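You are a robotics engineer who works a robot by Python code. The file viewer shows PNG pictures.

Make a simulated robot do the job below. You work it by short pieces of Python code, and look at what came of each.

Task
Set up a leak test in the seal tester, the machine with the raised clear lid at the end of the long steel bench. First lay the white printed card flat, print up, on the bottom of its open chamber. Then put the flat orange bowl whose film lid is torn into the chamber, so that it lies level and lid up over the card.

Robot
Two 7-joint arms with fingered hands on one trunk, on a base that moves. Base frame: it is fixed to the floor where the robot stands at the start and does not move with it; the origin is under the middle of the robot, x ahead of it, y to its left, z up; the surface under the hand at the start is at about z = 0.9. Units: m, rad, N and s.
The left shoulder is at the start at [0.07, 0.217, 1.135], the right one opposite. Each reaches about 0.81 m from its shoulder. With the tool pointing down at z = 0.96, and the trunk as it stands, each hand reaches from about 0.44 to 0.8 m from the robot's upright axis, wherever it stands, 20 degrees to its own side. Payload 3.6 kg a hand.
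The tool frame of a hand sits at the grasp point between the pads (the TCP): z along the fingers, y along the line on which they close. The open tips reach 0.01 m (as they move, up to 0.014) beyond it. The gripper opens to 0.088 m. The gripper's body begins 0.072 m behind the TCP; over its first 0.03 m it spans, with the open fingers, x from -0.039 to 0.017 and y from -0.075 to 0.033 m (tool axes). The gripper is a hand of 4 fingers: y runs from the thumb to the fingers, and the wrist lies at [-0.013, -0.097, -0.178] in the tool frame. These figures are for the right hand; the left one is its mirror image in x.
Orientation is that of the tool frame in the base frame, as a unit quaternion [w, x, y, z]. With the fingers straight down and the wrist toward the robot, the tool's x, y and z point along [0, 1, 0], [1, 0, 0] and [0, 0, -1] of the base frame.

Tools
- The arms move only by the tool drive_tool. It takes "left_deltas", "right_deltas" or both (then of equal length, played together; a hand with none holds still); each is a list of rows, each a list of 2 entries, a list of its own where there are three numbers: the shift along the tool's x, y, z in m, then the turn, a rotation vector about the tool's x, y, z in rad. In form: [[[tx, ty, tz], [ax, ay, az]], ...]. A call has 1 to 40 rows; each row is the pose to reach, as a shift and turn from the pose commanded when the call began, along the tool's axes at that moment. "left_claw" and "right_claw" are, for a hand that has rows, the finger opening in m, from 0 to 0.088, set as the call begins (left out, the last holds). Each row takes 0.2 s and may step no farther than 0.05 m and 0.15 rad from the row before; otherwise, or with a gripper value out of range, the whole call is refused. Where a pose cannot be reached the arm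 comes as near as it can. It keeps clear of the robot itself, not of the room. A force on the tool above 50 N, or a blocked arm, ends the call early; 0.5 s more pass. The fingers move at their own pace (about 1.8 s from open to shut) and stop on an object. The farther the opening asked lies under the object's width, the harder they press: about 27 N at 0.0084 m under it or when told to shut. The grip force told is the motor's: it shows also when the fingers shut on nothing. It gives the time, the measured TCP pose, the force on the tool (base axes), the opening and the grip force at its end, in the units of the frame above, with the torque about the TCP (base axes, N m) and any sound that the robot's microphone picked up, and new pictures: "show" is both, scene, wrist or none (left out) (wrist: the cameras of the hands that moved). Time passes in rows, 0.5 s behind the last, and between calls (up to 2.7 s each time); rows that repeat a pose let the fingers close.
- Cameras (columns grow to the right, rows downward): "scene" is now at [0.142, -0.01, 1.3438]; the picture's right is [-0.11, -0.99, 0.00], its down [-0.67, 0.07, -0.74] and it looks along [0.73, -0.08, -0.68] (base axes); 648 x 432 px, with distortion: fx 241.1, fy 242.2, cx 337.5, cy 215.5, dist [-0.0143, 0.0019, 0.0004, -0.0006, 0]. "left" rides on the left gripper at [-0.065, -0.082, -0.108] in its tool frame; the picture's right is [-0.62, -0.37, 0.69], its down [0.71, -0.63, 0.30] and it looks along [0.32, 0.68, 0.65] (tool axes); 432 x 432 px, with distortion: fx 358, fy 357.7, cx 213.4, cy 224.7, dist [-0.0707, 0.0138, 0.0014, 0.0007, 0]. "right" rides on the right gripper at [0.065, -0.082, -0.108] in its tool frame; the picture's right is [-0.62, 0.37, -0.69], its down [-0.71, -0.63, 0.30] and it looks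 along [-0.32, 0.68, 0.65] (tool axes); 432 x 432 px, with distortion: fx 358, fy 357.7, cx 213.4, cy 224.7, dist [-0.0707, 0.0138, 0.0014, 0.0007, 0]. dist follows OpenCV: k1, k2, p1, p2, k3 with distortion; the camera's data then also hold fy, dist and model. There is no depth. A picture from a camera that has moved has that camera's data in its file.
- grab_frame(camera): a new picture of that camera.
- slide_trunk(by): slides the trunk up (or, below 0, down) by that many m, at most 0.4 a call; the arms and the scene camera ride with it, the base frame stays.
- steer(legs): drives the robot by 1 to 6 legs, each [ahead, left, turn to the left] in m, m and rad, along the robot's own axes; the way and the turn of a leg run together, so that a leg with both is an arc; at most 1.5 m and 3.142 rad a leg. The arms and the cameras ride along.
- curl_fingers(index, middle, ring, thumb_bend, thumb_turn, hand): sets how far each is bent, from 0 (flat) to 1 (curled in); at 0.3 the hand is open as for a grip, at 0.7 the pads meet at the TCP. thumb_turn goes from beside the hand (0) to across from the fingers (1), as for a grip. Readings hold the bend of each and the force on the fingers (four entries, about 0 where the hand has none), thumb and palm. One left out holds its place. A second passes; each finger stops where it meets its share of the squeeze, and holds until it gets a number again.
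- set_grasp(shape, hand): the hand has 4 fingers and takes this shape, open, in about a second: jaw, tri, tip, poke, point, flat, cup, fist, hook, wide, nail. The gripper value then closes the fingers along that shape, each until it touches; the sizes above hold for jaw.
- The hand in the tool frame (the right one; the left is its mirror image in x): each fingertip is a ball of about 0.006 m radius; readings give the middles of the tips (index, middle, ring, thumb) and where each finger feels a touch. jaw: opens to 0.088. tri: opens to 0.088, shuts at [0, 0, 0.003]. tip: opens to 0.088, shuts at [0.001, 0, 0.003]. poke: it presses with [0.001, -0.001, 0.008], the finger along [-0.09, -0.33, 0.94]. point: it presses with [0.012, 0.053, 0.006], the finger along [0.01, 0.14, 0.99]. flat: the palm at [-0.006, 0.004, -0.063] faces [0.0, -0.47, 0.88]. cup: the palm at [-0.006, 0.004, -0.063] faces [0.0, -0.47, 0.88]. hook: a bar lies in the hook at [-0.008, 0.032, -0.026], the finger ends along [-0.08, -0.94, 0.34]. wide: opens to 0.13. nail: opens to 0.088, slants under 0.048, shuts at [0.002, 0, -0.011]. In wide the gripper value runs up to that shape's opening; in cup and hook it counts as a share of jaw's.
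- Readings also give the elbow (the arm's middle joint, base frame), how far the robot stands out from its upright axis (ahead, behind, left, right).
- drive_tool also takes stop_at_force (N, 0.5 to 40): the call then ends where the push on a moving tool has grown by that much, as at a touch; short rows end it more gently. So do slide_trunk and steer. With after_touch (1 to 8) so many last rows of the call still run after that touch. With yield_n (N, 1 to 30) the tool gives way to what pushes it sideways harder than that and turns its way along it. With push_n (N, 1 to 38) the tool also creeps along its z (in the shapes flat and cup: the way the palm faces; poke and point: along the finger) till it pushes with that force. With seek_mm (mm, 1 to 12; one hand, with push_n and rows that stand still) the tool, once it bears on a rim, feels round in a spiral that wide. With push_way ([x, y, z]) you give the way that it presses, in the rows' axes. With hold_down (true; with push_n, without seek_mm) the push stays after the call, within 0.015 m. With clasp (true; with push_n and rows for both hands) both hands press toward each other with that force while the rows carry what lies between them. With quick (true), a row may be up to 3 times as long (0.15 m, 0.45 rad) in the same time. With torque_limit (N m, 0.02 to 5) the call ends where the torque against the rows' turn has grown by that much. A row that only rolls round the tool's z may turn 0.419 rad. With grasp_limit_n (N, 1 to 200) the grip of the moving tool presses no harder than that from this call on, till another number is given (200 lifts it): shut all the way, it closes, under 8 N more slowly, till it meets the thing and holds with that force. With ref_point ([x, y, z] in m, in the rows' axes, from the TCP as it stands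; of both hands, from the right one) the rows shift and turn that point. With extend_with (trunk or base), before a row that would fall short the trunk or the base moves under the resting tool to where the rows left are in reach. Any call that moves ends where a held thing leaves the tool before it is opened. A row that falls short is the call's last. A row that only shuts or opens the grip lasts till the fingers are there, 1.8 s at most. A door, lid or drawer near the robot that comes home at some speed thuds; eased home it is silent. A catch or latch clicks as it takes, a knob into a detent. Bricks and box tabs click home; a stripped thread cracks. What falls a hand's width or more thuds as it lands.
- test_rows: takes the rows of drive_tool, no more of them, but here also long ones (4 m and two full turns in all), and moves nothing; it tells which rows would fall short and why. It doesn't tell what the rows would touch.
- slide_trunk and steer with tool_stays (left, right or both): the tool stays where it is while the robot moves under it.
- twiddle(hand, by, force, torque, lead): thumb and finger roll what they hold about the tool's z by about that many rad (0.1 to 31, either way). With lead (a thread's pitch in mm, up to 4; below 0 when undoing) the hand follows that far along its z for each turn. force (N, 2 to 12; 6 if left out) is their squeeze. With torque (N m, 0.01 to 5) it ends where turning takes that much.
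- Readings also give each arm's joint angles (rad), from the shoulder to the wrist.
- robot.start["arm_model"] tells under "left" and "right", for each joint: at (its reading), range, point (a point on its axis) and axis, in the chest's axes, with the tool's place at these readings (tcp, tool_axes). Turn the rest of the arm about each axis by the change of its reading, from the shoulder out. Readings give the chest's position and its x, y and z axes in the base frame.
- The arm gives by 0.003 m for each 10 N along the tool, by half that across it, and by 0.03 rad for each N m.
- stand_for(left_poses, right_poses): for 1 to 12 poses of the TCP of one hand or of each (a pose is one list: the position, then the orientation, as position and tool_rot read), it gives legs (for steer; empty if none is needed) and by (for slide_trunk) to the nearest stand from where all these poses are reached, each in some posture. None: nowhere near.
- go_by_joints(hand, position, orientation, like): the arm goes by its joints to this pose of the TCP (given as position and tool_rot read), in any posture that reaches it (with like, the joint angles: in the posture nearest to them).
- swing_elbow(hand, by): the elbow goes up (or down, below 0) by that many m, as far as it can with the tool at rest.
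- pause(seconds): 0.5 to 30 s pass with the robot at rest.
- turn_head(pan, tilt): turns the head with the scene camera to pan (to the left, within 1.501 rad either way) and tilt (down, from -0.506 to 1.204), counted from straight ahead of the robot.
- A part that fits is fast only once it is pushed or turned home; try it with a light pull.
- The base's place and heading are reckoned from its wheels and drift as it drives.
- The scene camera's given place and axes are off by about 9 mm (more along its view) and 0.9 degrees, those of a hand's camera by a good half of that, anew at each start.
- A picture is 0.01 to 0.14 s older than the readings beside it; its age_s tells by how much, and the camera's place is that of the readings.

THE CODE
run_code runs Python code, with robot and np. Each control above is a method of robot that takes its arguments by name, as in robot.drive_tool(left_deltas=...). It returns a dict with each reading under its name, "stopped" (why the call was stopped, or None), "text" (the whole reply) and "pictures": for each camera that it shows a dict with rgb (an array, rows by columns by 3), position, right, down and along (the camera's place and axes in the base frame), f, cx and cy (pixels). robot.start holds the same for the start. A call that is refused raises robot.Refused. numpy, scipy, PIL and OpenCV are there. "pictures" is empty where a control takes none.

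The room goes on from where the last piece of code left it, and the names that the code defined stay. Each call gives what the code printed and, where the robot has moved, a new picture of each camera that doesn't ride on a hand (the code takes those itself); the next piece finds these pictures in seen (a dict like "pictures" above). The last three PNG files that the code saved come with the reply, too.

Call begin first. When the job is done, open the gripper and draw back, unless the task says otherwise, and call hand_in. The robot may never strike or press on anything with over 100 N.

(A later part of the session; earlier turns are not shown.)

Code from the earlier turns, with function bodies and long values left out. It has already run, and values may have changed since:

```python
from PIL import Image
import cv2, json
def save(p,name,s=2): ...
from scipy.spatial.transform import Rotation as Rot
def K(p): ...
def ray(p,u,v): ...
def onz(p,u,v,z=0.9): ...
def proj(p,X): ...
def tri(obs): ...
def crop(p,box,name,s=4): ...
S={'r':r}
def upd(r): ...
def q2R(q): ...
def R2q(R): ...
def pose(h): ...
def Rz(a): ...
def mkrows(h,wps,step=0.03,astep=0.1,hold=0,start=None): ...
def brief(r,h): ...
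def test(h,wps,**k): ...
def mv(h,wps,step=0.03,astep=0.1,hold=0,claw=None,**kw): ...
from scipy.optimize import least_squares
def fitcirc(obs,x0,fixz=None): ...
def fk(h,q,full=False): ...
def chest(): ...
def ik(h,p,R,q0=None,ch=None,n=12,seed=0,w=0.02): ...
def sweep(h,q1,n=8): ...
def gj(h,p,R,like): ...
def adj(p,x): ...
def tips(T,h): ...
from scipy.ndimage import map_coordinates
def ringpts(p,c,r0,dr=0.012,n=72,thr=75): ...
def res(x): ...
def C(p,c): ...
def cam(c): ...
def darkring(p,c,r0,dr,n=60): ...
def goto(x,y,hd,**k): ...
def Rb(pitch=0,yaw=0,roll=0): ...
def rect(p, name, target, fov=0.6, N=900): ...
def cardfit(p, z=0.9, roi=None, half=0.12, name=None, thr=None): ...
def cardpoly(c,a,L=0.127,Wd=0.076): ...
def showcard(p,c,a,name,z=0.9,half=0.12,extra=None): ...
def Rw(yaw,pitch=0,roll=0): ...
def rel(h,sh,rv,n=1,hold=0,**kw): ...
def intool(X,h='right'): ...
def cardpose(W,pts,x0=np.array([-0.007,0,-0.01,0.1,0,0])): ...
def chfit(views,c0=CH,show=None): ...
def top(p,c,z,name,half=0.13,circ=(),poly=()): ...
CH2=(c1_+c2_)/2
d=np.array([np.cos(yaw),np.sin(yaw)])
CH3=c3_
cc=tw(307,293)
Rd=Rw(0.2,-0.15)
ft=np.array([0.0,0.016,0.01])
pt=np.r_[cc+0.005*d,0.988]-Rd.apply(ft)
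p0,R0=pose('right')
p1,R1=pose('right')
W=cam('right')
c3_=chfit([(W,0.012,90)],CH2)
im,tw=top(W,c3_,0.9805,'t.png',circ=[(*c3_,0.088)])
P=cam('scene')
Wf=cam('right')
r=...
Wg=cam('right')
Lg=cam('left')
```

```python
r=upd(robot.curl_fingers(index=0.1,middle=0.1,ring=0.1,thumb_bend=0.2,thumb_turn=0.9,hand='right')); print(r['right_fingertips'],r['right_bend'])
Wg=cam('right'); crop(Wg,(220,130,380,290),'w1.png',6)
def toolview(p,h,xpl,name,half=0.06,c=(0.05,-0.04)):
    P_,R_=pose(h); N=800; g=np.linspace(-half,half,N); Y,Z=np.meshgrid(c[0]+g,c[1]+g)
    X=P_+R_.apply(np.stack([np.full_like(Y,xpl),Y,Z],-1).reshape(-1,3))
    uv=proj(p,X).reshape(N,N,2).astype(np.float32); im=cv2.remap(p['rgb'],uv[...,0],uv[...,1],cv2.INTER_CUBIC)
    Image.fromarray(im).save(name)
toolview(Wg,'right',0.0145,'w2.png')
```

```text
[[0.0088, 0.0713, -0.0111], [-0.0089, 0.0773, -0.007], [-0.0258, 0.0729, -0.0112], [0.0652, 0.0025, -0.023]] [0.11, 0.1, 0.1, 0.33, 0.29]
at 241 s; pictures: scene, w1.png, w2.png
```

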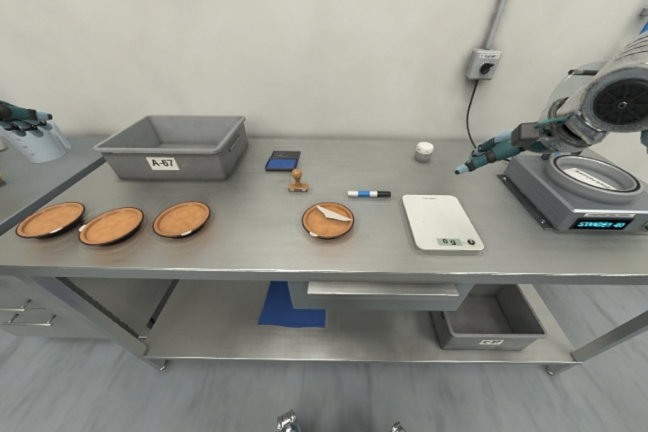

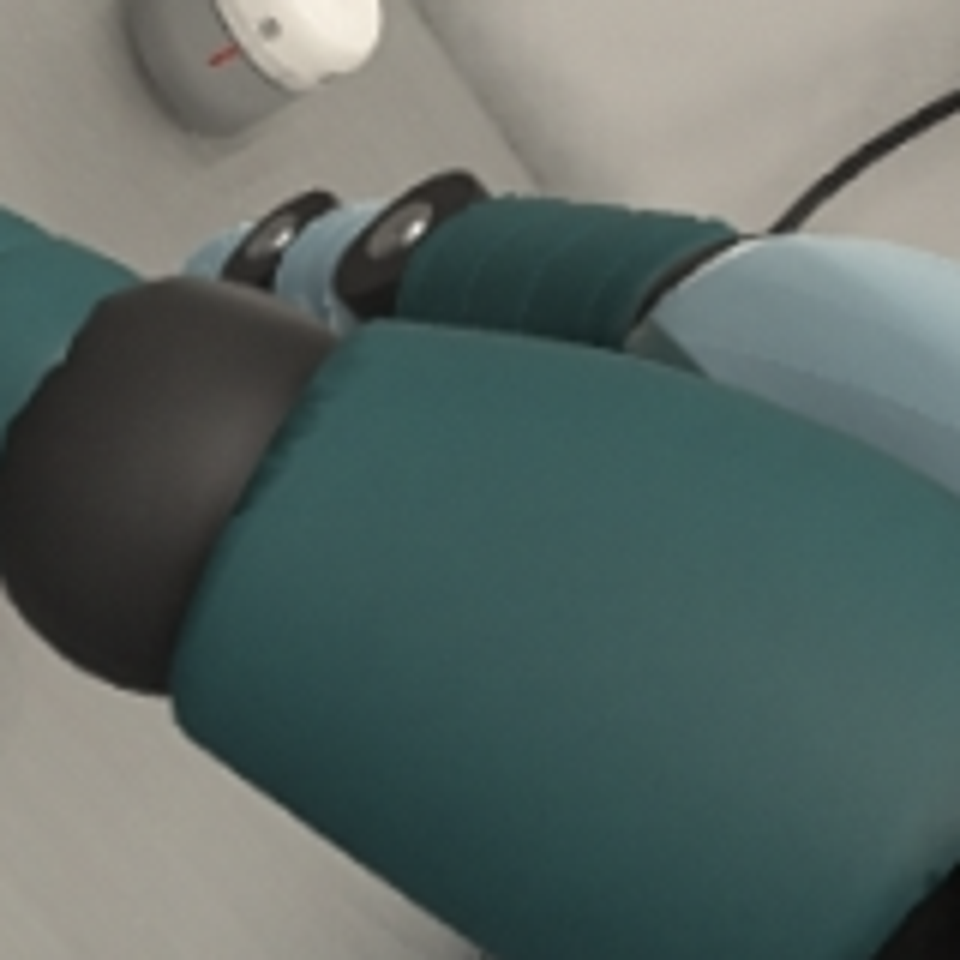

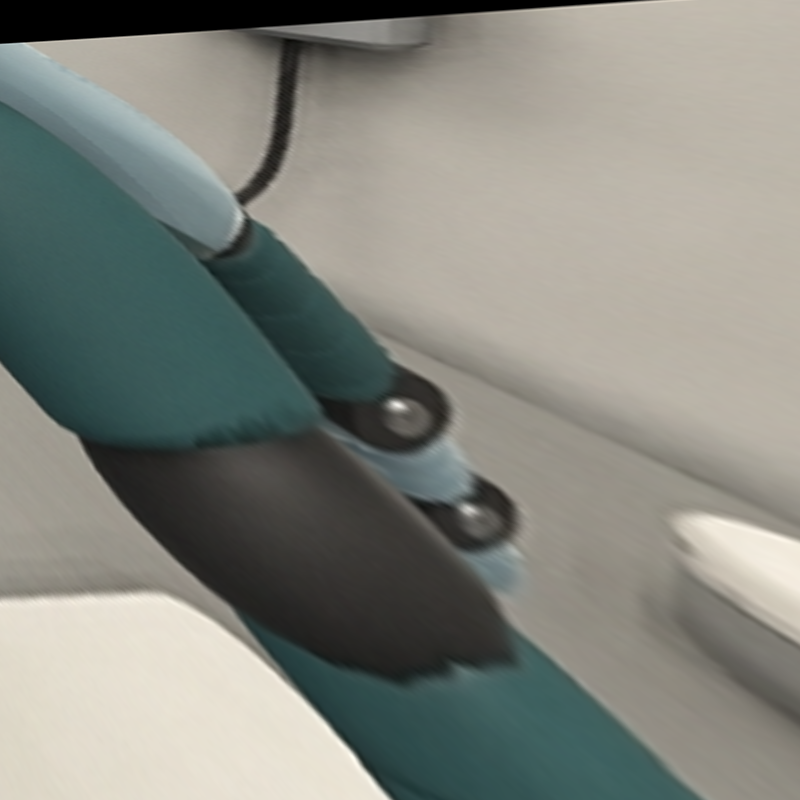

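```python
for h in ['right','left']:
    r=upd(robot.curl_fingers(index=0.08,middle=0.09,ring=0.10,thumb_bend=0.2,thumb_turn=0.08,hand=h))
r=upd(robot.pause(seconds=1.5))
for h in ['right','left']: print(h,r[h+'_fingertips'],r[h+'_bend'])
PHI=np.radians(54); TH=np.radians(28)
def Rclasp(h,hd,phi=None,th=None):
    phi=PHI if phi is None else phi; th=TH if th is None else th
    s=1 if h=='right' else -1
    T=np.array([[1,0,0],[0,np.sin(phi),np.cos(phi)],[0,-np.cos(phi),np.sin(phi)]]).T
    Wd=np.array([[s,0,0],[0,0,-1],[0,s,0]]).T
    return Rz(hd)*Rot.from_rotvec([0,-th,0])*Rot.from_matrix(Wd@T.T)
DIST=np.array([0,np.sin(0.62),np.cos(0.62)])
def claspose(h,B,hd,gap=0.0,depth=0.009,rb=0.068):
    s=1 if h=='right' else -1
    R=Rclasp(h,hd); tp=R.apply(np.array(S['r'][h+'_fingertips'])[1:3]); dd=R.apply(DIST)
    zf=tp[:,2].mean()+depth
    cs=tp+np.outer((zf-tp[:,2])/dd[2],dd); m=cs.mean(0)
    l=Rz(hd).apply([0,1,0]); half=np.linalg.norm(cs[0]-cs[1])/2
    tgt=np.array(B)-s*l*(np.sqrt((rb+0.0064)**2-half**2)+gap)
    return tgt-m,R,Rz(-hd).apply(cs-m)
Pb=cam('scene'); im,tw=top(Pb,[0.52,-0.267],0.928,'t.png',half=0.11,circ=[(0.52,-0.267,0.068)])
hd=S['r']['robot x, y, heading'][2]; c,Rc_=chest()
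for h in ['right','left']:
  for reach,z in [(0.60,0.927),(0.60,1.08),(0.63,1.01)]:
    B=np.r_[(c+Rc_.apply([reach,0,0]))[:2],z]
    p,R,cs=claspose(h,B,hd)
    print(h,reach,z,p)
    for o in ik(h,p,R,n=8)[:3]: print('   ',round(o[0],2),o[1],o[2])
  print(cs)
```

```text
right [[0.0088, 0.0742, -0.0135], [-0.0087, 0.0776, -0.0069], [-0.0258, 0.0729, -0.0112], [0.0891, -0.0352, -0.0614]] [0.08, 0.09, 0.1, 0.24, 0.1]
left [[-0.0078, 0.0733, -0.0128], [0.0091, 0.0796, -0.0074], [0.0259, 0.0728, -0.0111], [-0.0884, -0.0341, -0.0613]] [0.08, 0.09, 0.1, 0.22, 0.11]
right 0.6 0.927 [ 0.5121 -0.3203  0.9752]
    0.82 [ 1.4905  0.6699 -1.5491  1.695  -1.9073  1.0468 -0.5461] [ 0.2423 -0.6833  1.1392]
    0.59 [ 0.9462  0.4934 -0.8685  1.6951  0.8647 -1.4143  2.3737] [ 0.2232 -0.6467  1.0238]
    0.37 [ 0.686   0.1829 -0.478   1.6952  0.5172 -1.6346  2.1091] [ 0.1958 -0.5736  0.9611]
right 0.6 1.08 [ 0.5121 -0.3203  1.1282]
    0.75 [ 1.7923  0.6294 -1.4875  1.6102 -1.6165  1.26   -0.6255] [ 0.2418 -0.6737  1.2128]
    0.52 [ 2.1532  0.5855 -1.9462  1.6101  1.8293 -1.0016  2.4856] [ 0.218  -0.6659  1.2838]
    0.5 [ 1.6248  0.6032 -1.2744  1.6102  1.3938 -1.3806  2.502 ] [ 0.2501 -0.6678  1.1791]
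right 0.63 1.01 [ 0.542  -0.3187  1.0582]
    0.87 [ 1.6647  0.5952 -1.5332  1.5326 -1.708   1.1371 -0.667 ] [ 0.2513 -0.6648  1.1816]
    0.58 [ 1.404   0.5481 -1.1865  1.5326  1.2175 -1.3263  2.4243] [ 0.2551 -0.6546  1.1266]
    0.53 [ 1.9647  0.554  -1.9306  1.5325  1.6982 -0.9157  2.4757] [ 0.241  -0.6567  1.2439]
[[ 0.0097  0.0008  0.    ]
 [-0.0097 -0.0008  0.    ]]
left 0.6 0.927 [ 0.5099 -0.2835  0.9758]
    0.82 [ 1.4936  0.6679 -1.5507  1.6953 -1.9075  1.0484 -0.5408] [0.2025 0.0481 1.1399]
    0.82 [ 1.3155  0.6499 -1.3344  1.6953 -2.0116  1.1628 -0.5932] [0.1995 0.0443 1.104 ]
    0.6 [ 0.9588  0.4993 -0.8839  1.6957  0.8731 -1.4086  2.3855] [0.1881 0.0114 1.0266]
left 0.6 1.08 [ 0.5099 -0.2835  1.1288]
    0.77 [ 1.8281  0.6285 -1.5303  1.6093 -1.5906  1.2378 -0.6205] [0.2011 0.0386 1.2201]
    0.5 [ 2.107   0.5971 -1.8841  1.6096  1.7834 -1.0387  2.5003] [0.1834 0.0312 1.2748]
    0.49 [ 1.6597  0.6083 -1.3168  1.6097  1.4197 -1.3583  2.5106] [0.2102 0.035  1.1864]
left 0.63 1.01 [ 0.5399 -0.2818  1.0588]
    0.86 [ 1.6494  0.5924 -1.5108  1.5323 -1.7226  1.1511 -0.6643] [0.2138 0.0305 1.1786]
    0.57 [ 1.4055  0.546  -1.1867  1.5328  1.2163 -1.3284  2.4291] [0.2183 0.021  1.127 ]
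    0.52 [ 2.0543  0.518  -2.0505  1.5326  1.7935 -0.8463  2.4648] [0.2002 0.0139 1.2635]
[[ 0.0095  0.0003  0.    ]
 [-0.0095 -0.0003  0.    ]]
at 245 s; pictures: scene, t.png
```

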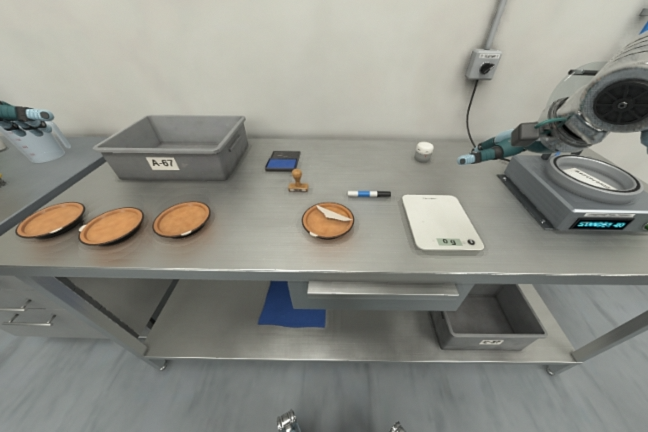

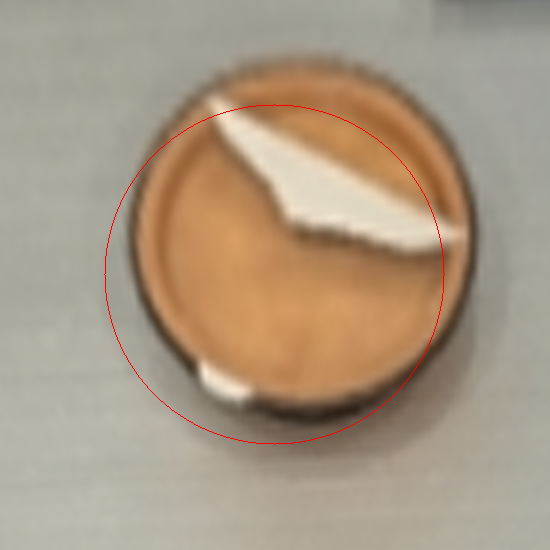

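```python
B0=np.array([0.5375,-0.278,0.927])
mv('right',[([0.43,-0.29,1.07],Rw(0.06,-0.2))],step=0.03,hold=2)
B1=cam('right'); save(B1,'w1.png')
mv('right',[([0.40,-0.30,1.02],Rw(0.06,0.15))],step=0.02,hold=2)
B2=cam('right'); save(B2,'w2.png')
a,_=top(B1,B0,0.927,None,half=0.11,circ=[(*B0[:2],0.068)]); b,_=top(B2,B0,0.927,None,half=0.11,circ=[(*B0[:2],0.068)])
Image.fromarray(np.hstack([a,b])).save('t.png')
```

```text
t 248.3 stopped: None | position=[0.4307, -0.2902, 1.07] tool_rot=[-0.07, 0.683, 0.723, -0.073] wrist_force=[0.4, 0.0, 1.0] moment=[-0.03, 0.01, 0.01] finger_gap=0.1286 grip_force=0.0 finger forces=[0.0, 0.0, 0.1, 0.0, 0.0, 0.0] joint angles=[1.588, 0.349, -1.283, 1.627, 1.176, -1.714, 1.187] elbow=[0.2748, -0.602, 1.1705] chest [-0.0821, -0.3331, 1.1548]
  extra {'left_mean force': [0.11, 0.23, -0.04], 'right_mean force': [0.23, 0.65, -0.12], "right joints allow a turn about the tool's z of": [1.222, -2.443]}
t 249.6 stopped: None | position=[0.3988, -0.3007, 1.0197] tool_rot=[0.052, 0.682, 0.728, 0.056] wrist_force=[0.5, -0.2, 0.5] moment=[-0.02, -0.01, 0.01] finger_gap=0.1286 grip_force=0.1 finger forces=[0.1, 0.0, 0.1, 0.0, 0.1, 0.0] joint angles=[1.506, 0.506, -1.438, 2.065, 0.768, -1.632, 1.468] elbow=[0.2588, -0.6391, 1.144] chest [-0.0832, -0.3335, 1.1555]
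  extra {'left_mean force': [-0.2, -0.24, -0.02], 'right_mean force': [-0.12, 0.04, 0.26], "right joints allow a turn about the tool's z of": [1.745, -4.189]}
at 250 s; pictures: scene, w1.png, w2.png, t.png
```

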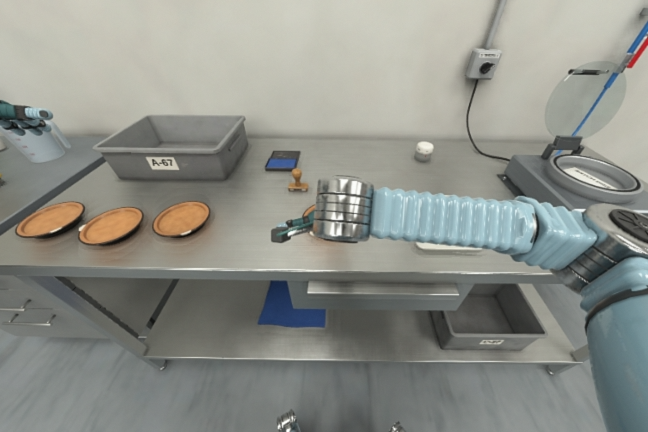

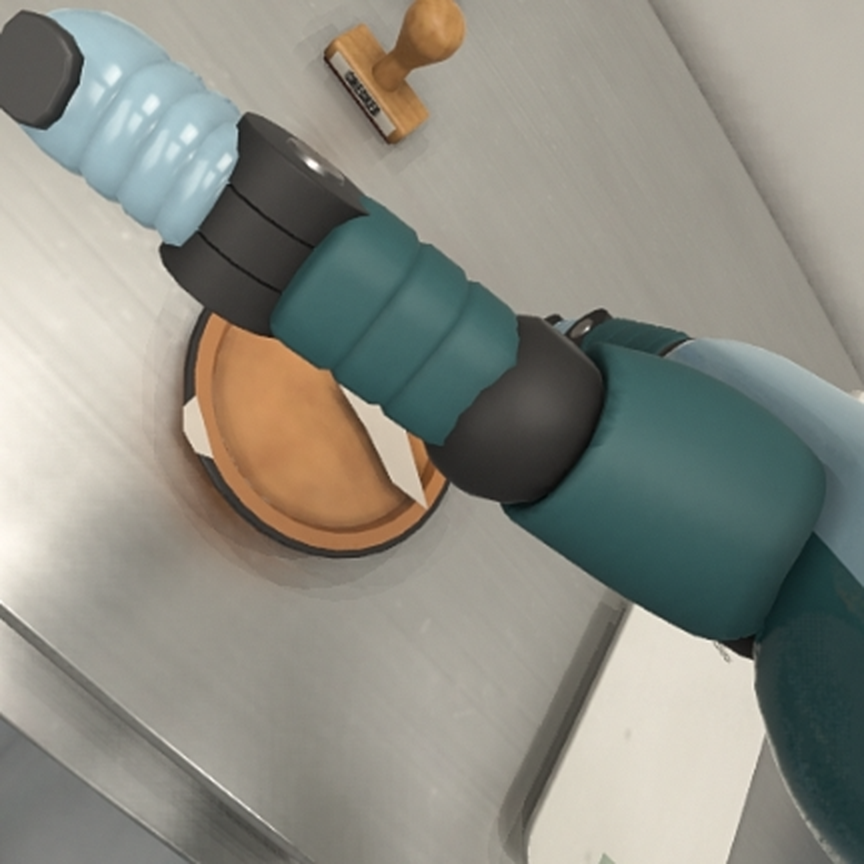

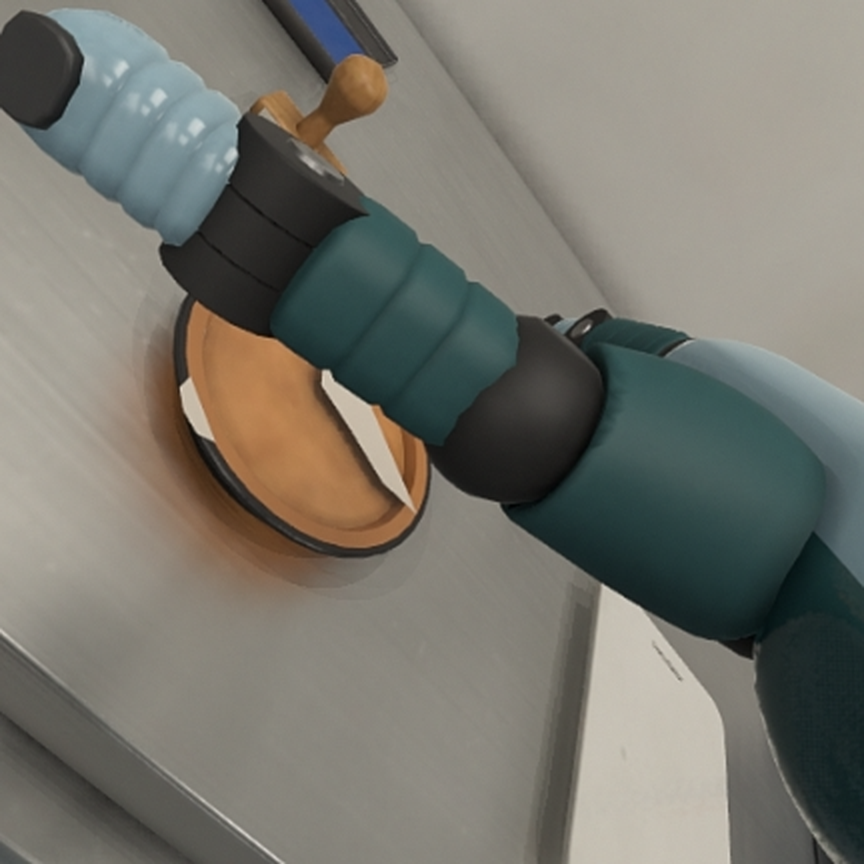

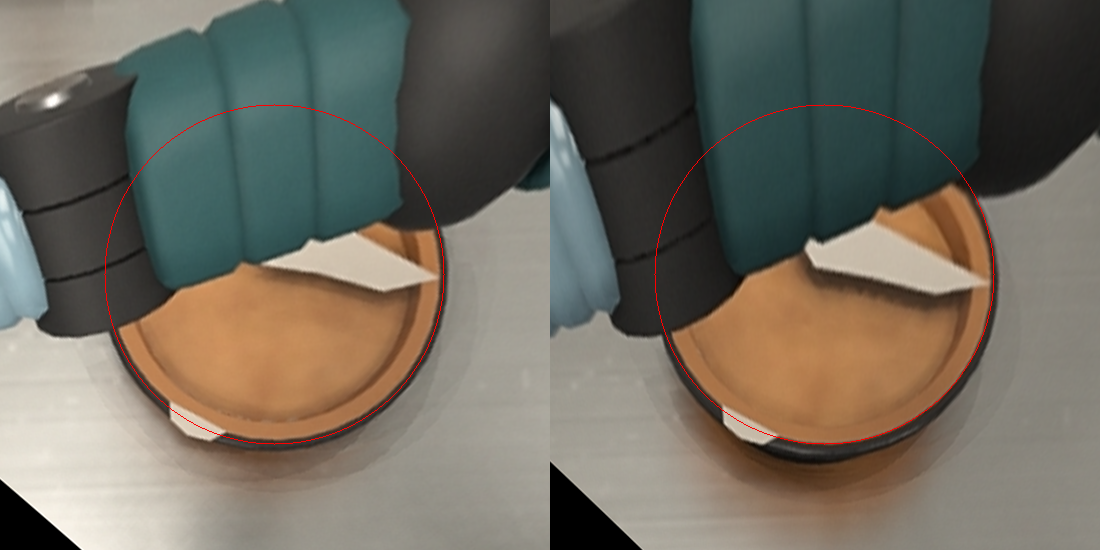

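```python
for h in ['right','left']:
    r=upd(robot.set_grasp(shape='flat',hand=h))
r=upd(robot.pause(seconds=1.0))
for h in ['right','left']:
    r=upd(robot.curl_fingers(index=0.08,middle=0.095,ring=0.10,hand=h))
r=upd(robot.pause(seconds=1.0))
for h in ['right','left']: print(h,r[h+'_fingertips'],r[h+'_bend'])
B3=cam('right')
mv('right',[([0.42,-0.32,1.07],Rw(0.06,-0.2))],step=0.02,hold=2)
B4=cam('right')
def orange_edge(p,c,n=72):
    im=p['rgb'].astype(float); g=im[...,0]-im[...,2]; lum=im.mean(2); out=[]
    for a in np.linspace(0,2*np.pi,n,endpoint=False):
        rr=np.linspace(0.058,0.076,91); X=np.c_[c[0]+rr*np.cos(a),c[1]+rr*np.sin(a),np.full(91,c[2])]
        uv=proj(p,X)
        if uv.min()<2 or uv[:,0].max()>g.shape[1]-3 or uv[:,1].max()>g.shape[0]-3: continue
        v=map_coordinates(g,[uv[:,1],uv[:,0]],order=1)
        if v[:20].min()<50 or v[-1]>45: continue
        i=np.argmax(v<v[:30].max()/2)
        col=p['rgb'][int(uv[min(i+5,90),1]),int(uv[min(i+5,90),0])].astype(int)
        if col[1]>col[0]+8: continue
        out.append(uv[i]*2)
    return out
obs=[(p,orange_edge(p,[0.537,-0.279,0.929])) for p in [B1,B2,B3,B4]]; print([len(o[1]) for o in obs])
fb=fitcirc(obs,[0.537,-0.279,0.929,0.065]); print(fb)
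a,_=top(B3,B0,fb[0][2],None,half=0.11,circ=[(*fb[0][:2],fb[0][3])]); b,_=top(B4,B0,fb[0][2],None,half=0.11,circ=[(*fb[0][:2],fb[0][3]),(*fb[0][:2],0.069)])
Image.fromarray(np.hstack([a,b])).save('t.png')
```

```text
right [[0.009, 0.0739, -0.013], [-0.0094, 0.0793, -0.0069], [-0.0259, 0.0729, -0.0123], [0.0345, 0.0482, -0.0398]] [0.08, 0.09, 0.1, 0.72, 0.06]
left [[-0.008, 0.073, -0.0133], [0.0089, 0.0789, -0.008], [0.0269, 0.0723, -0.0108], [-0.0341, 0.0484, -0.0403]] [0.09, 0.09, 0.1, 0.7, 0.0]
t 257.0 stopped: None | position=[0.4192, -0.3195, 1.0711] tool_rot=[-0.068, 0.681, 0.726, -0.07] wrist_force=[1.0, 0.0, 0.6] moment=[0.01, -0.01, -0.02] finger_gap=0.0302 grip_force=0.1 finger forces=[0.0, 0.0, 0.2, 0.0, 0.1, 0.0] joint angles=[1.571, 0.456, -1.262, 1.744, 1.19, -1.724, 1.189] elbow=[0.2641, -0.6277, 1.163] chest [-0.0824, -0.3329, 1.1574]
  extra {'left_mean force': [0.34, -0.46, 0.35], 'right_mean force': [0.11, -0.51, -0.04], "right joints allow a turn about the tool's z of": [1.571, -2.443]}
[33, 30, 52, 69]
(array([ 0.539 , -0.2795,  0.9242,  0.0669]), np.float64(0.00139994137482706), np.float64(0.0005222596529095899))
at 257 s; pictures: scene, t.png
```

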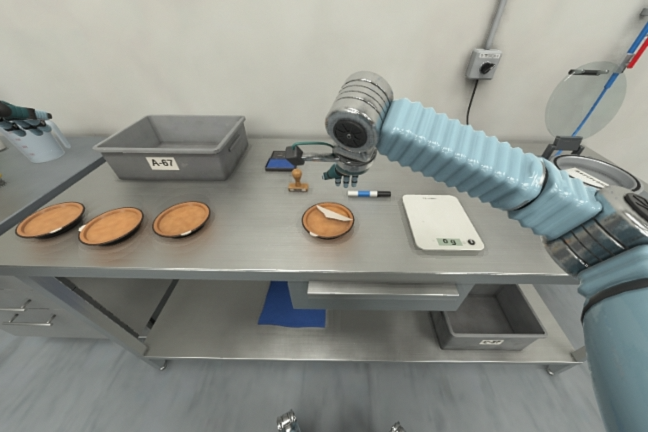

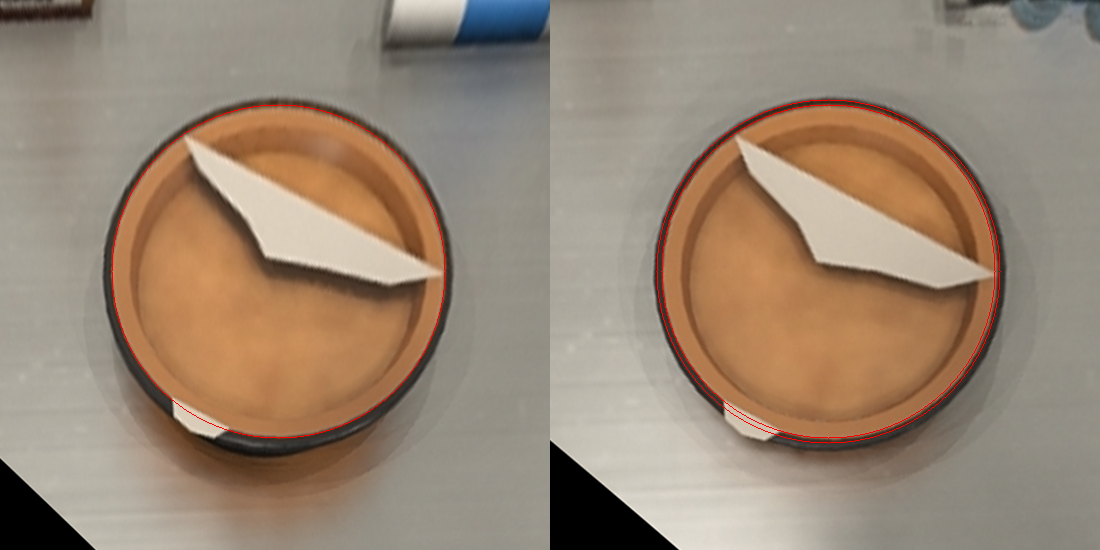

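```python
B=np.array([0.538,-0.2793,0.925]); RB=0.0695; hd=0.06
pre={}
for h in ['right','left']:
    p,R,cs=claspose(h,B+[0,0,0.12],hd,gap=0.05,rb=RB); pre[h]=(p,R); print(h,p,cs)
    test(h,[(p,R)])
```

```text
right [ 0.5363 -0.3489  1.0937] [[ 0.0093  0.0004  0.    ]
 [-0.0093 -0.0004  0.    ]]
every row is in reach
right fingertips at the last pose, as now bent (base frame): [[0.572, -0.402, 1.051], [0.56, -0.401, 1.036], [0.541, -0.402, 1.034], [0.577, -0.408, 1.095]]
left [ 0.5283 -0.21    1.0935] [[ 0.0102  0.0004  0.    ]
 [-0.0102 -0.0004  0.    ]]
every row is in reach
left fingertips at the last pose, as now bent (base frame): [[0.556, -0.155, 1.053], [0.545, -0.157, 1.038], [0.527, -0.159, 1.036], [0.562, -0.148, 1.097]]
at 257 s; pictures: scene
```

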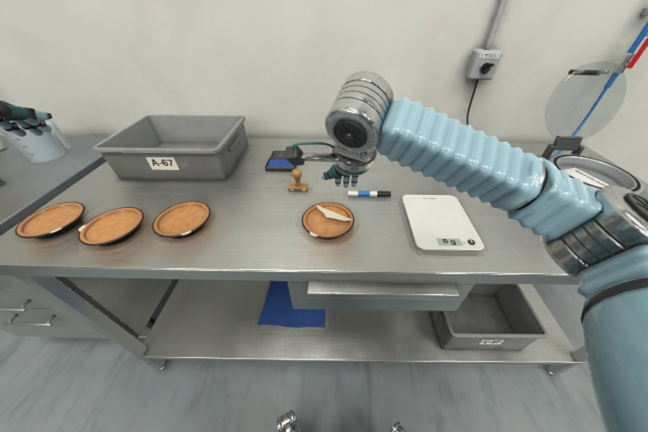

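```python
mv('right',[pre['right']],astep=0.08,hold=1)
mv('left',[pre['left']],step=0.025,astep=0.08,hold=1)
P=cam('scene'); save(P,'s.png'); save(cam('right'),'w1.png'); save(cam('left'),'w2.png')
```

```text
t 261.6 stopped: None | position=[0.5375, -0.349, 1.093] tool_rot=[-0.444, 0.862, 0.137, 0.202] wrist_force=[-0.3, 0.5, -0.4] moment=[-0.01, -0.01, 0.01] finger_gap=0.0302 grip_force=0.1 finger forces=[0.1, 0.0, 0.1, 0.0, 0.0, 0.1] joint angles=[1.351, 0.578, -1.007, 1.567, 1.197, -1.466, 2.354] elbow=[0.2479, -0.6646, 1.1176] chest [-0.0828, -0.3328, 1.157]
  extra {"right joints allow a turn about the tool's z of": [1.222, -1.745]}
t 265.9 stopped: None | position=[0.5291, -0.2106, 1.0959] tool_rot=[0.228, 0.083, 0.868, -0.433] wrist_force=[-0.5, -0.3, 0.1] moment=[0.02, 0.01, -0.03] finger_gap=0.0303 grip_force=0.1 finger forces=[0.0, 0.0, 0.0, 0.0, 0.1, 0.0] joint angles=[1.147, 0.534, -0.695, 1.593, 1.04, -1.627, 2.227] elbow=[0.2019, 0.0231, 1.0764] chest [-0.0832, -0.3323, 1.1581]
  extra {"left joints allow a turn about the tool's z of": [1.571, -1.222]}
at 266 s; pictures: scene, s.png, w1.png, w2.png
```

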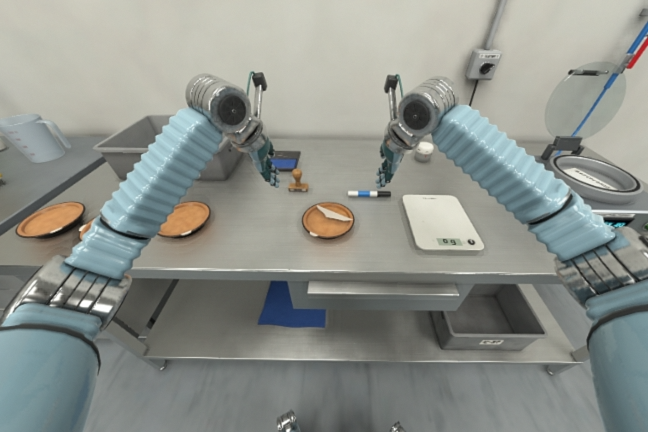

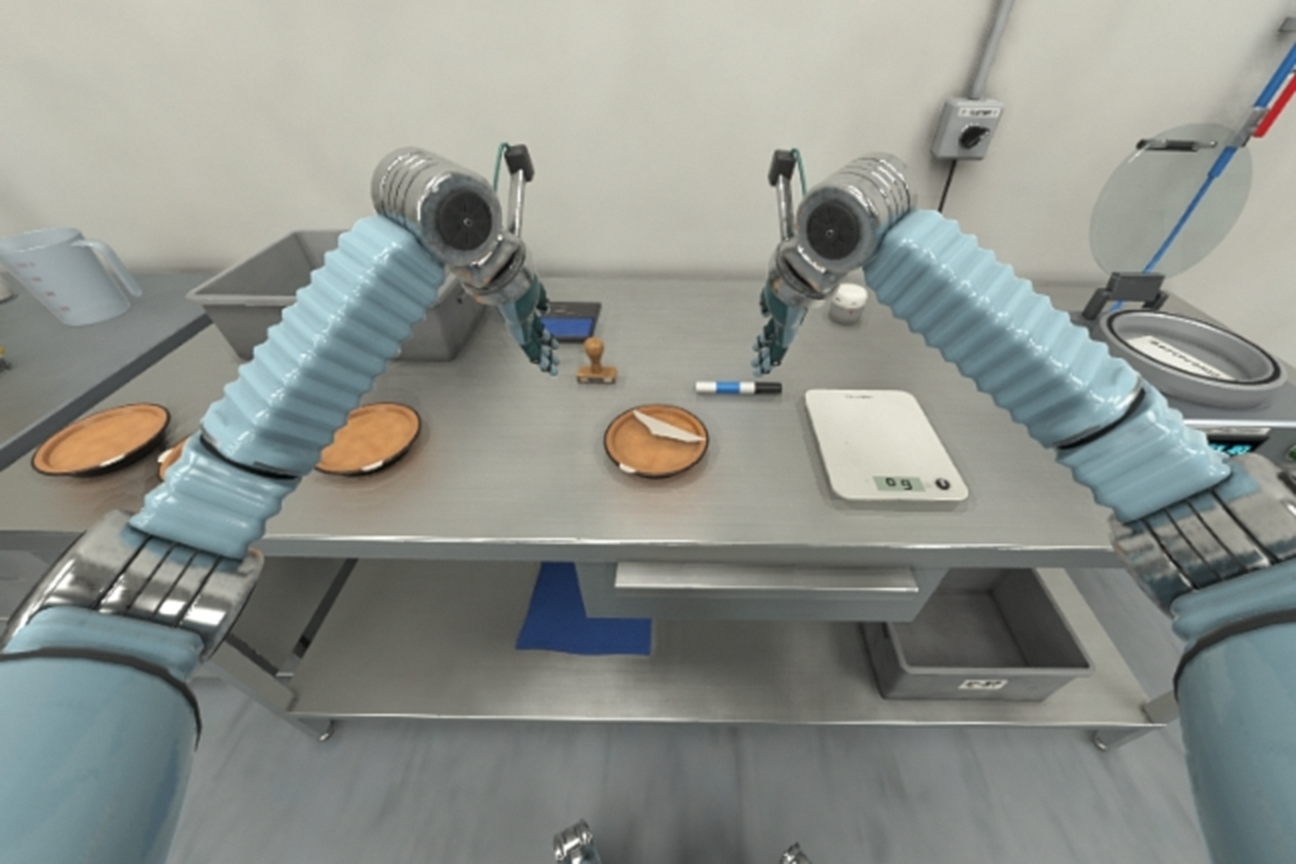

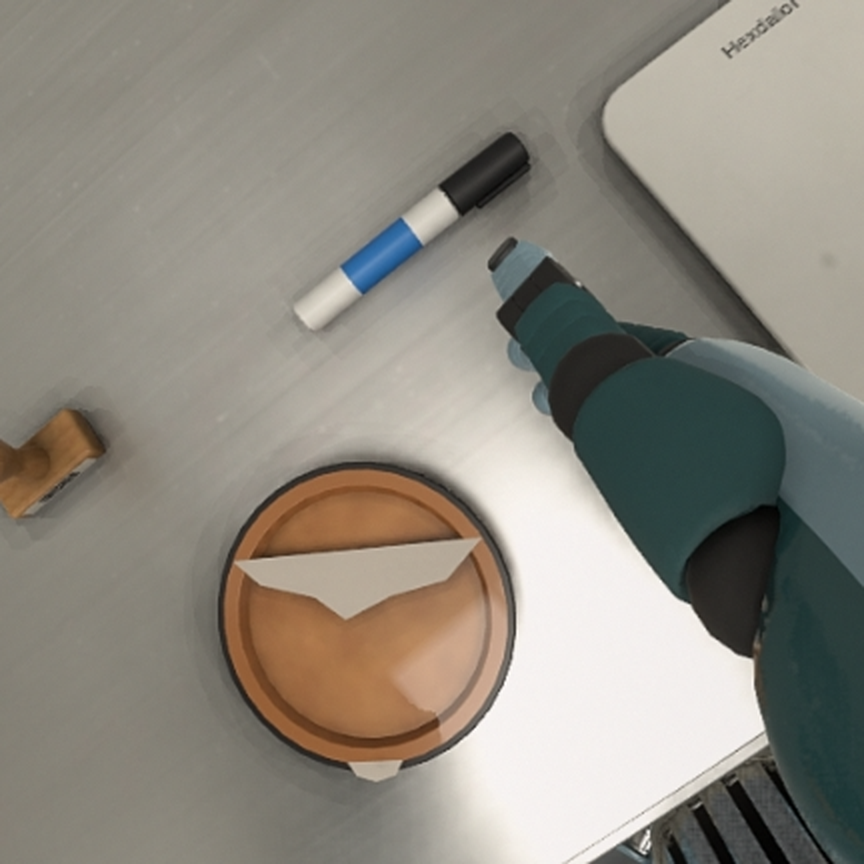

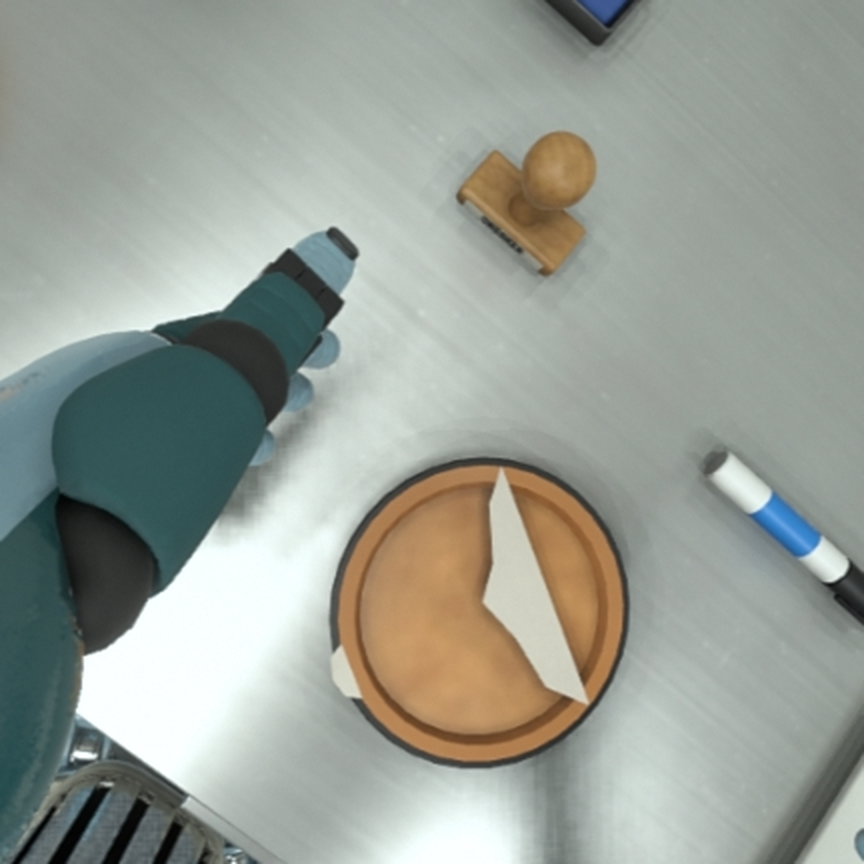

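```python
r=upd(robot.swing_elbow(hand='left',by=0.05)); brief(r,'left')
def bowlfit(p,c,z,rr=0.0662):
    pts=orange_edge(p,[c[0],c[1],z]); XY=np.array([onz(p,u/2,v/2,z)[:2] for u,v in pts])
    o=least_squares(lambda x:np.hypot(*(XY-x[:2]).T)-x[2],[c[0],c[1],rr],loss='cauchy',f_scale=0.0007)
    print('bowl',o.x,len(pts),np.median(np.abs(o.fun))); return o.x
Rr=cam('right'); Ll=cam('left')
bowlfit(Rr,B,0.926); bowlfit(Ll,B,0.926)
def mv2(tl,tr,n=None,step=0.01,hold=0,**kw):
    rows={}
    ps={h:pose(h) for h in ['left','right']}; tg={'left':tl,'right':tr}
    if n is None: n=max(1,int(np.ceil(max(np.linalg.norm(tg[h][0]-ps[h][0]) for h in tg)/step)))
    for h in tg:
        p0,R0=ps[h]; sh=R0.inv().apply(tg[h][0]-p0); rv=(R0.inv()*tg[h][1]).as_rotvec()
        rows[h]=[[(sh*i/n).tolist(),(rv*i/n).tolist()] for i in range(1,n+1)]; rows[h]+=[rows[h][-1]]*hold
    r=upd(robot.drive_tool(left_deltas=rows['left'],right_deltas=rows['right'],**kw)); brief(r,'left'); brief(r,'right'); return r
tl=claspose('left',B+[0,0,0.03],hd,gap=0.012,rb=RB)[:2]; tr=claspose('right',B+[0,0,0.03],hd,gap=0.012,rb=RB)[:2]
r=mv2(tl,tr,hold=2)
Rr=cam('right'); Ll=cam('left'); br=bowlfit(Rr,B,0.926); bl=bowlfit(Ll,B,0.926)
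print(tips(r,'left'),tips(r,'right'))
Image.fromarray(np.hstack([Ll['rgb'],Rr['rgb']])).resize((1512,756),Image.BICUBIC).save('w.png')
```

```text
t 267.0 stopped: None | position=[0.5283, -0.2113, 1.094] tool_rot=[0.228, 0.083, 0.868, -0.433] wrist_force=[-0.3, 0.0, -0.1] moment=[-0.01, -0.04, 0.03] finger_gap=0.0303 grip_force=0.0 finger forces=[0.1, 0.0, 0.0, 0.0, 0.0, 0.0] joint angles=[1.367, 0.695, -1.031, 1.599, 1.274, -1.431, 2.313] elbow=[0.1935, 0.0585, 1.1273] chest [-0.0826, -0.3338, 1.1581]
bowl [ 0.5391 -0.277   0.0672] 65 8.730269669543489e-05
bowl [ 0.5368 -0.2767  0.0667] 69 9.206318691858117e-05
t 269.5 stopped: None | position=[0.5314, -0.2475, 1.0028] tool_rot=[0.228, 0.083, 0.868, -0.433] wrist_force=[0.0, 0.0, -0.7] moment=[0.0, -0.01, 0.03] finger_gap=0.0303 grip_force=0.0 finger forces=[0.0, 0.1, 0.1, 0.0, 0.0, 0.0] joint angles=[1.237, 0.648, -1.133, 1.616, 1.14, -1.269, 2.388] elbow=[0.1924, 0.046, 1.0912] chest [-0.0822, -0.3338, 1.1572]
  extra {'left_mean force': [0.14, -0.3, 0.1], 'right_mean force': [0.13, -0.39, -0.3], "left joints allow a turn about the tool's z of": [6.283, -1.396], "right joints allow a turn about the tool's z of": [1.222, -6.283]}
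t 269.5 stopped: None | position=[0.5337, -0.3103, 1.0052] tool_rot=[-0.449, 0.86, 0.132, 0.204] wrist_force=[0.6, -0.6, -0.3] moment=[0.01, 0.01, 0.01] finger_gap=0.0302 grip_force=0.1 finger forces=[0.1, 0.0, 0.0, 0.0, 0.0, 0.0] joint angles=[1.215, 0.527, -1.105, 1.576, 1.063, -1.304, 2.433] elbow=[0.2471, -0.6502, 1.0804] chest [-0.0822, -0.3338, 1.1572]
  extra {'left_mean force': [0.14, -0.3, 0.1], 'right_mean force': [0.13, -0.39, -0.3], "left joints allow a turn about the tool's z of": [6.283, -1.396], "right joints allow a turn about the tool's z of": [1.222, -6.283]}
bowl [ 0.5383 -0.2788  0.0669] 54 8.498049201795949e-05
bowl [ 0.5366 -0.2784  0.0668] 68 0.00010688148456760443
[[ 0.5591 -0.192   0.9613]
 [ 0.5479 -0.1934  0.9465]
 [ 0.5289 -0.1962  0.9442]
 [ 0.565  -0.1843  1.0052]] [[ 0.5689 -0.3622  0.963 ]
 [ 0.5563 -0.361   0.9474]
 [ 0.5379 -0.3626  0.947 ]
 [ 0.5747 -0.3688  1.0072]]
at 269 s; pictures: scene, w.png
```

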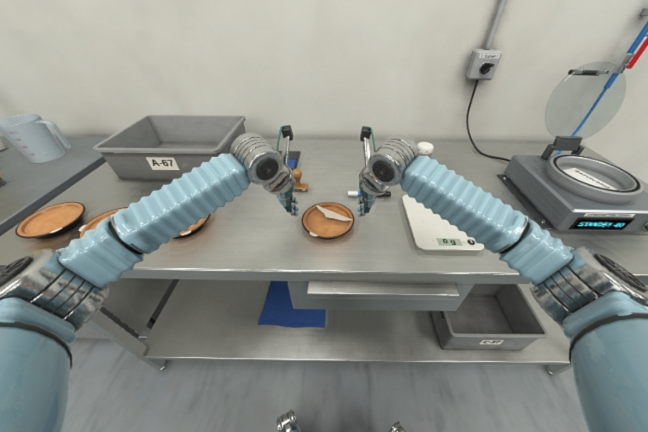

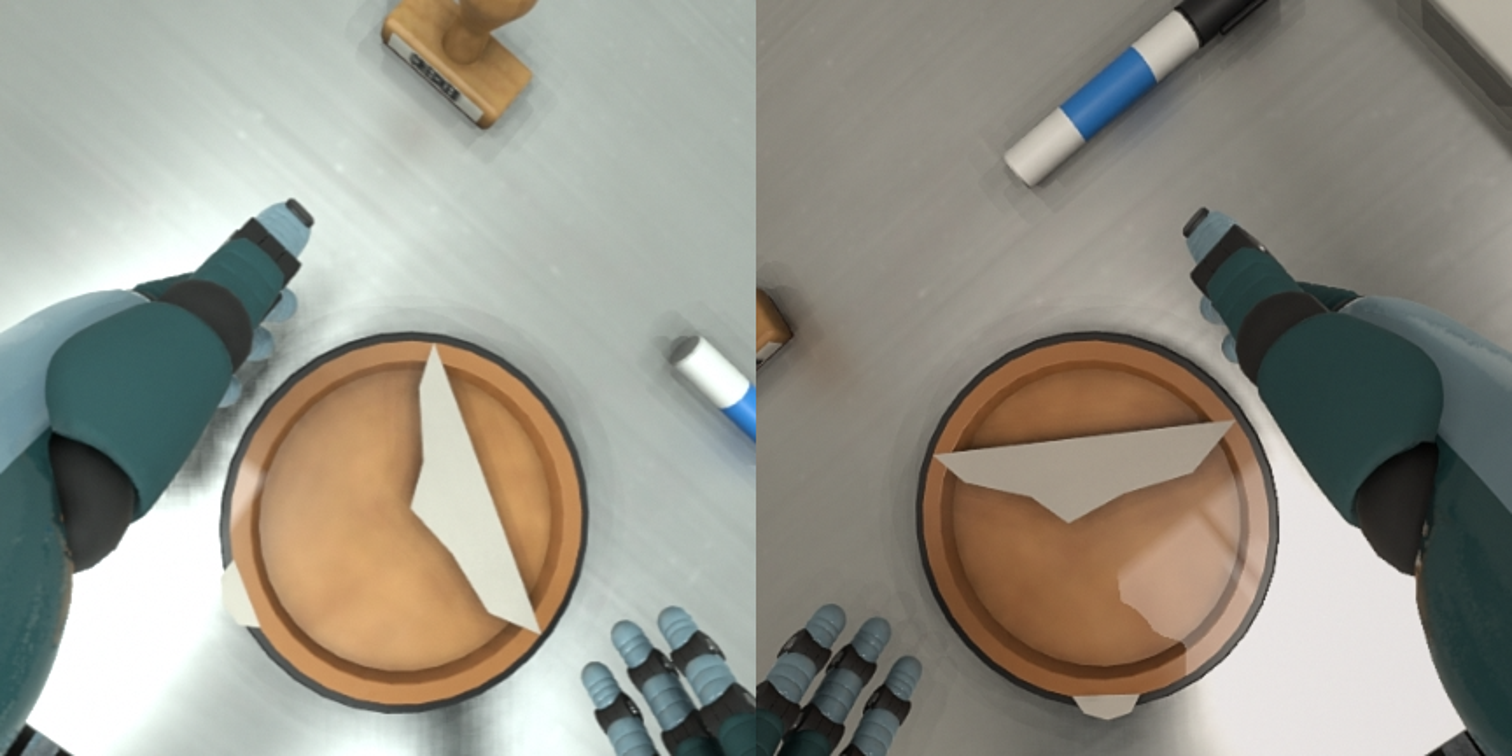

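```python
B=np.array([0.5378,-0.2786,0.925]); RB=0.070
def both(dz,gap,B_=None,hd_=None,depth=0.009):
    b=B if B_ is None else B_; h_=hd if hd_ is None else hd_
    return [claspose(h,b+[0,0,dz],h_,gap=gap,rb=RB,depth=depth)[:2] for h in ['left','right']]
def views(name='w.png'):
    Rr=cam('right'); Ll=cam('left')
    Image.fromarray(np.hstack([Ll['rgb'],Rr['rgb']])).resize((1512,756),Image.BICUBIC).save(name); return Ll,Rr
r=mv2(*both(0,0.009),step=0.004,hold=1,stop_at_force=3)
r=mv2(*both(0,0.002),step=0.002,hold=2,stop_at_force=3)
print(tips(r,'left'),tips(r,'right'))
Ll,Rr=views(); br=bowlfit(Rr,B,0.926); bl=bowlfit(Ll,B,0.926)
P=cam('scene'); crop(P,(268,160,388,260),'s.png',8)
```

```text
t 271.5 stopped: None | position=[0.5313, -0.2498, 0.9749] tool_rot=[0.229, 0.082, 0.866, -0.437] wrist_force=[0.8, -0.1, -0.8] moment=[0.02, 0.0, -0.01] finger_gap=0.0303 grip_force=0.0 finger forces=[0.0, 0.0, 0.0, 0.0, 0.0, 0.1] joint angles=[1.183, 0.651, -1.147, 1.616, 1.103, -1.213, 2.391] elbow=[0.1924, 0.0468, 1.0774] chest [-0.082, -0.3337, 1.1572]
  extra {"left joints allow a turn about the tool's z of": [6.283, -1.396], "right joints allow a turn about the tool's z of": [1.396, -6.283]}
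t 271.5 stopped: None | position=[0.5339, -0.3096, 0.9725] tool_rot=[-0.446, 0.861, 0.134, 0.204] wrist_force=[-0.7, -0.3, -0.2] moment=[0.0, 0.01, 0.0] finger_gap=0.0302 grip_force=0.1 finger forces=[0.0, 0.0, 0.0, 0.0, 0.1, 0.0] joint angles=[1.164, 0.525, -1.127, 1.569, 1.018, -1.255, 2.433] elbow=[0.2429, -0.6509, 1.069] chest [-0.082, -0.3337, 1.1572]
  extra {"left joints allow a turn about the tool's z of": [6.283, -1.396], "right joints allow a turn about the tool's z of": [1.396, -6.283]}
t 273.1 stopped: None | position=[0.5301, -0.2554, 0.9725] tool_rot=[0.231, 0.087, 0.867, -0.432] wrist_force=[-0.4, 0.3, 1.1] moment=[0.0, -0.02, -0.02] finger_gap=0.0303 grip_force=0.1 finger forces=[0.0, 0.0, 0.1, 0.1, 0.1, 0.0] joint angles=[1.182, 0.639, -1.155, 1.621, 1.08, -1.213, 2.407] elbow=[0.1925, 0.0409, 1.0789] chest [-0.0822, -0.3339, 1.1572]
  extra {'left_mean force': [0.33, -0.01, 0.35], 'right_mean force': [0.2, 0.01, 0.54], "left joints allow a turn about the tool's z of": [6.283, -1.396], "right joints allow a turn about the tool's z of": [1.396, -6.283]}
t 273.1 stopped: None | position=[0.5323, -0.3003, 0.9738] tool_rot=[-0.446, 0.861, 0.137, 0.202] wrist_force=[-0.1, -0.8, -0.4] moment=[0.0, 0.0, 0.02] finger_gap=0.0302 grip_force=0.0 finger forces=[0.0, 0.1, 0.0, 0.1, 0.0, 0.1] joint angles=[1.169, 0.499, -1.131, 1.553, 1.012, -1.26, 2.433] elbow=[0.2455, -0.6439, 1.0677] chest [-0.0822, -0.3339, 1.1572]
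  extra {'left_mean force': [0.33, -0.01, 0.35], 'right_mean force': [0.2, 0.01, 0.54], "left joints allow a turn about the tool's z of": [6.283, -1.396], "right joints allow a turn about the tool's z of": [1.396, -6.283]}
[[ 0.5584 -0.1999  0.9314]
 [ 0.5474 -0.2013  0.9164]
 [ 0.5283 -0.204   0.914 ]
 [ 0.5639 -0.1923  0.9753]] [[ 0.568  -0.3522  0.9321]
 [ 0.5555 -0.3513  0.9164]
 [ 0.537  -0.353   0.9161]
 [ 0.5738 -0.3584  0.9764]]
bowl [ 0.5389 -0.2778  0.0666] 49 6.173886977223209e-05
bowl [ 0.5365 -0.2769  0.0664] 61 8.3339605195909e-05
at 273 s; pictures: scene, w.png, s.png
```

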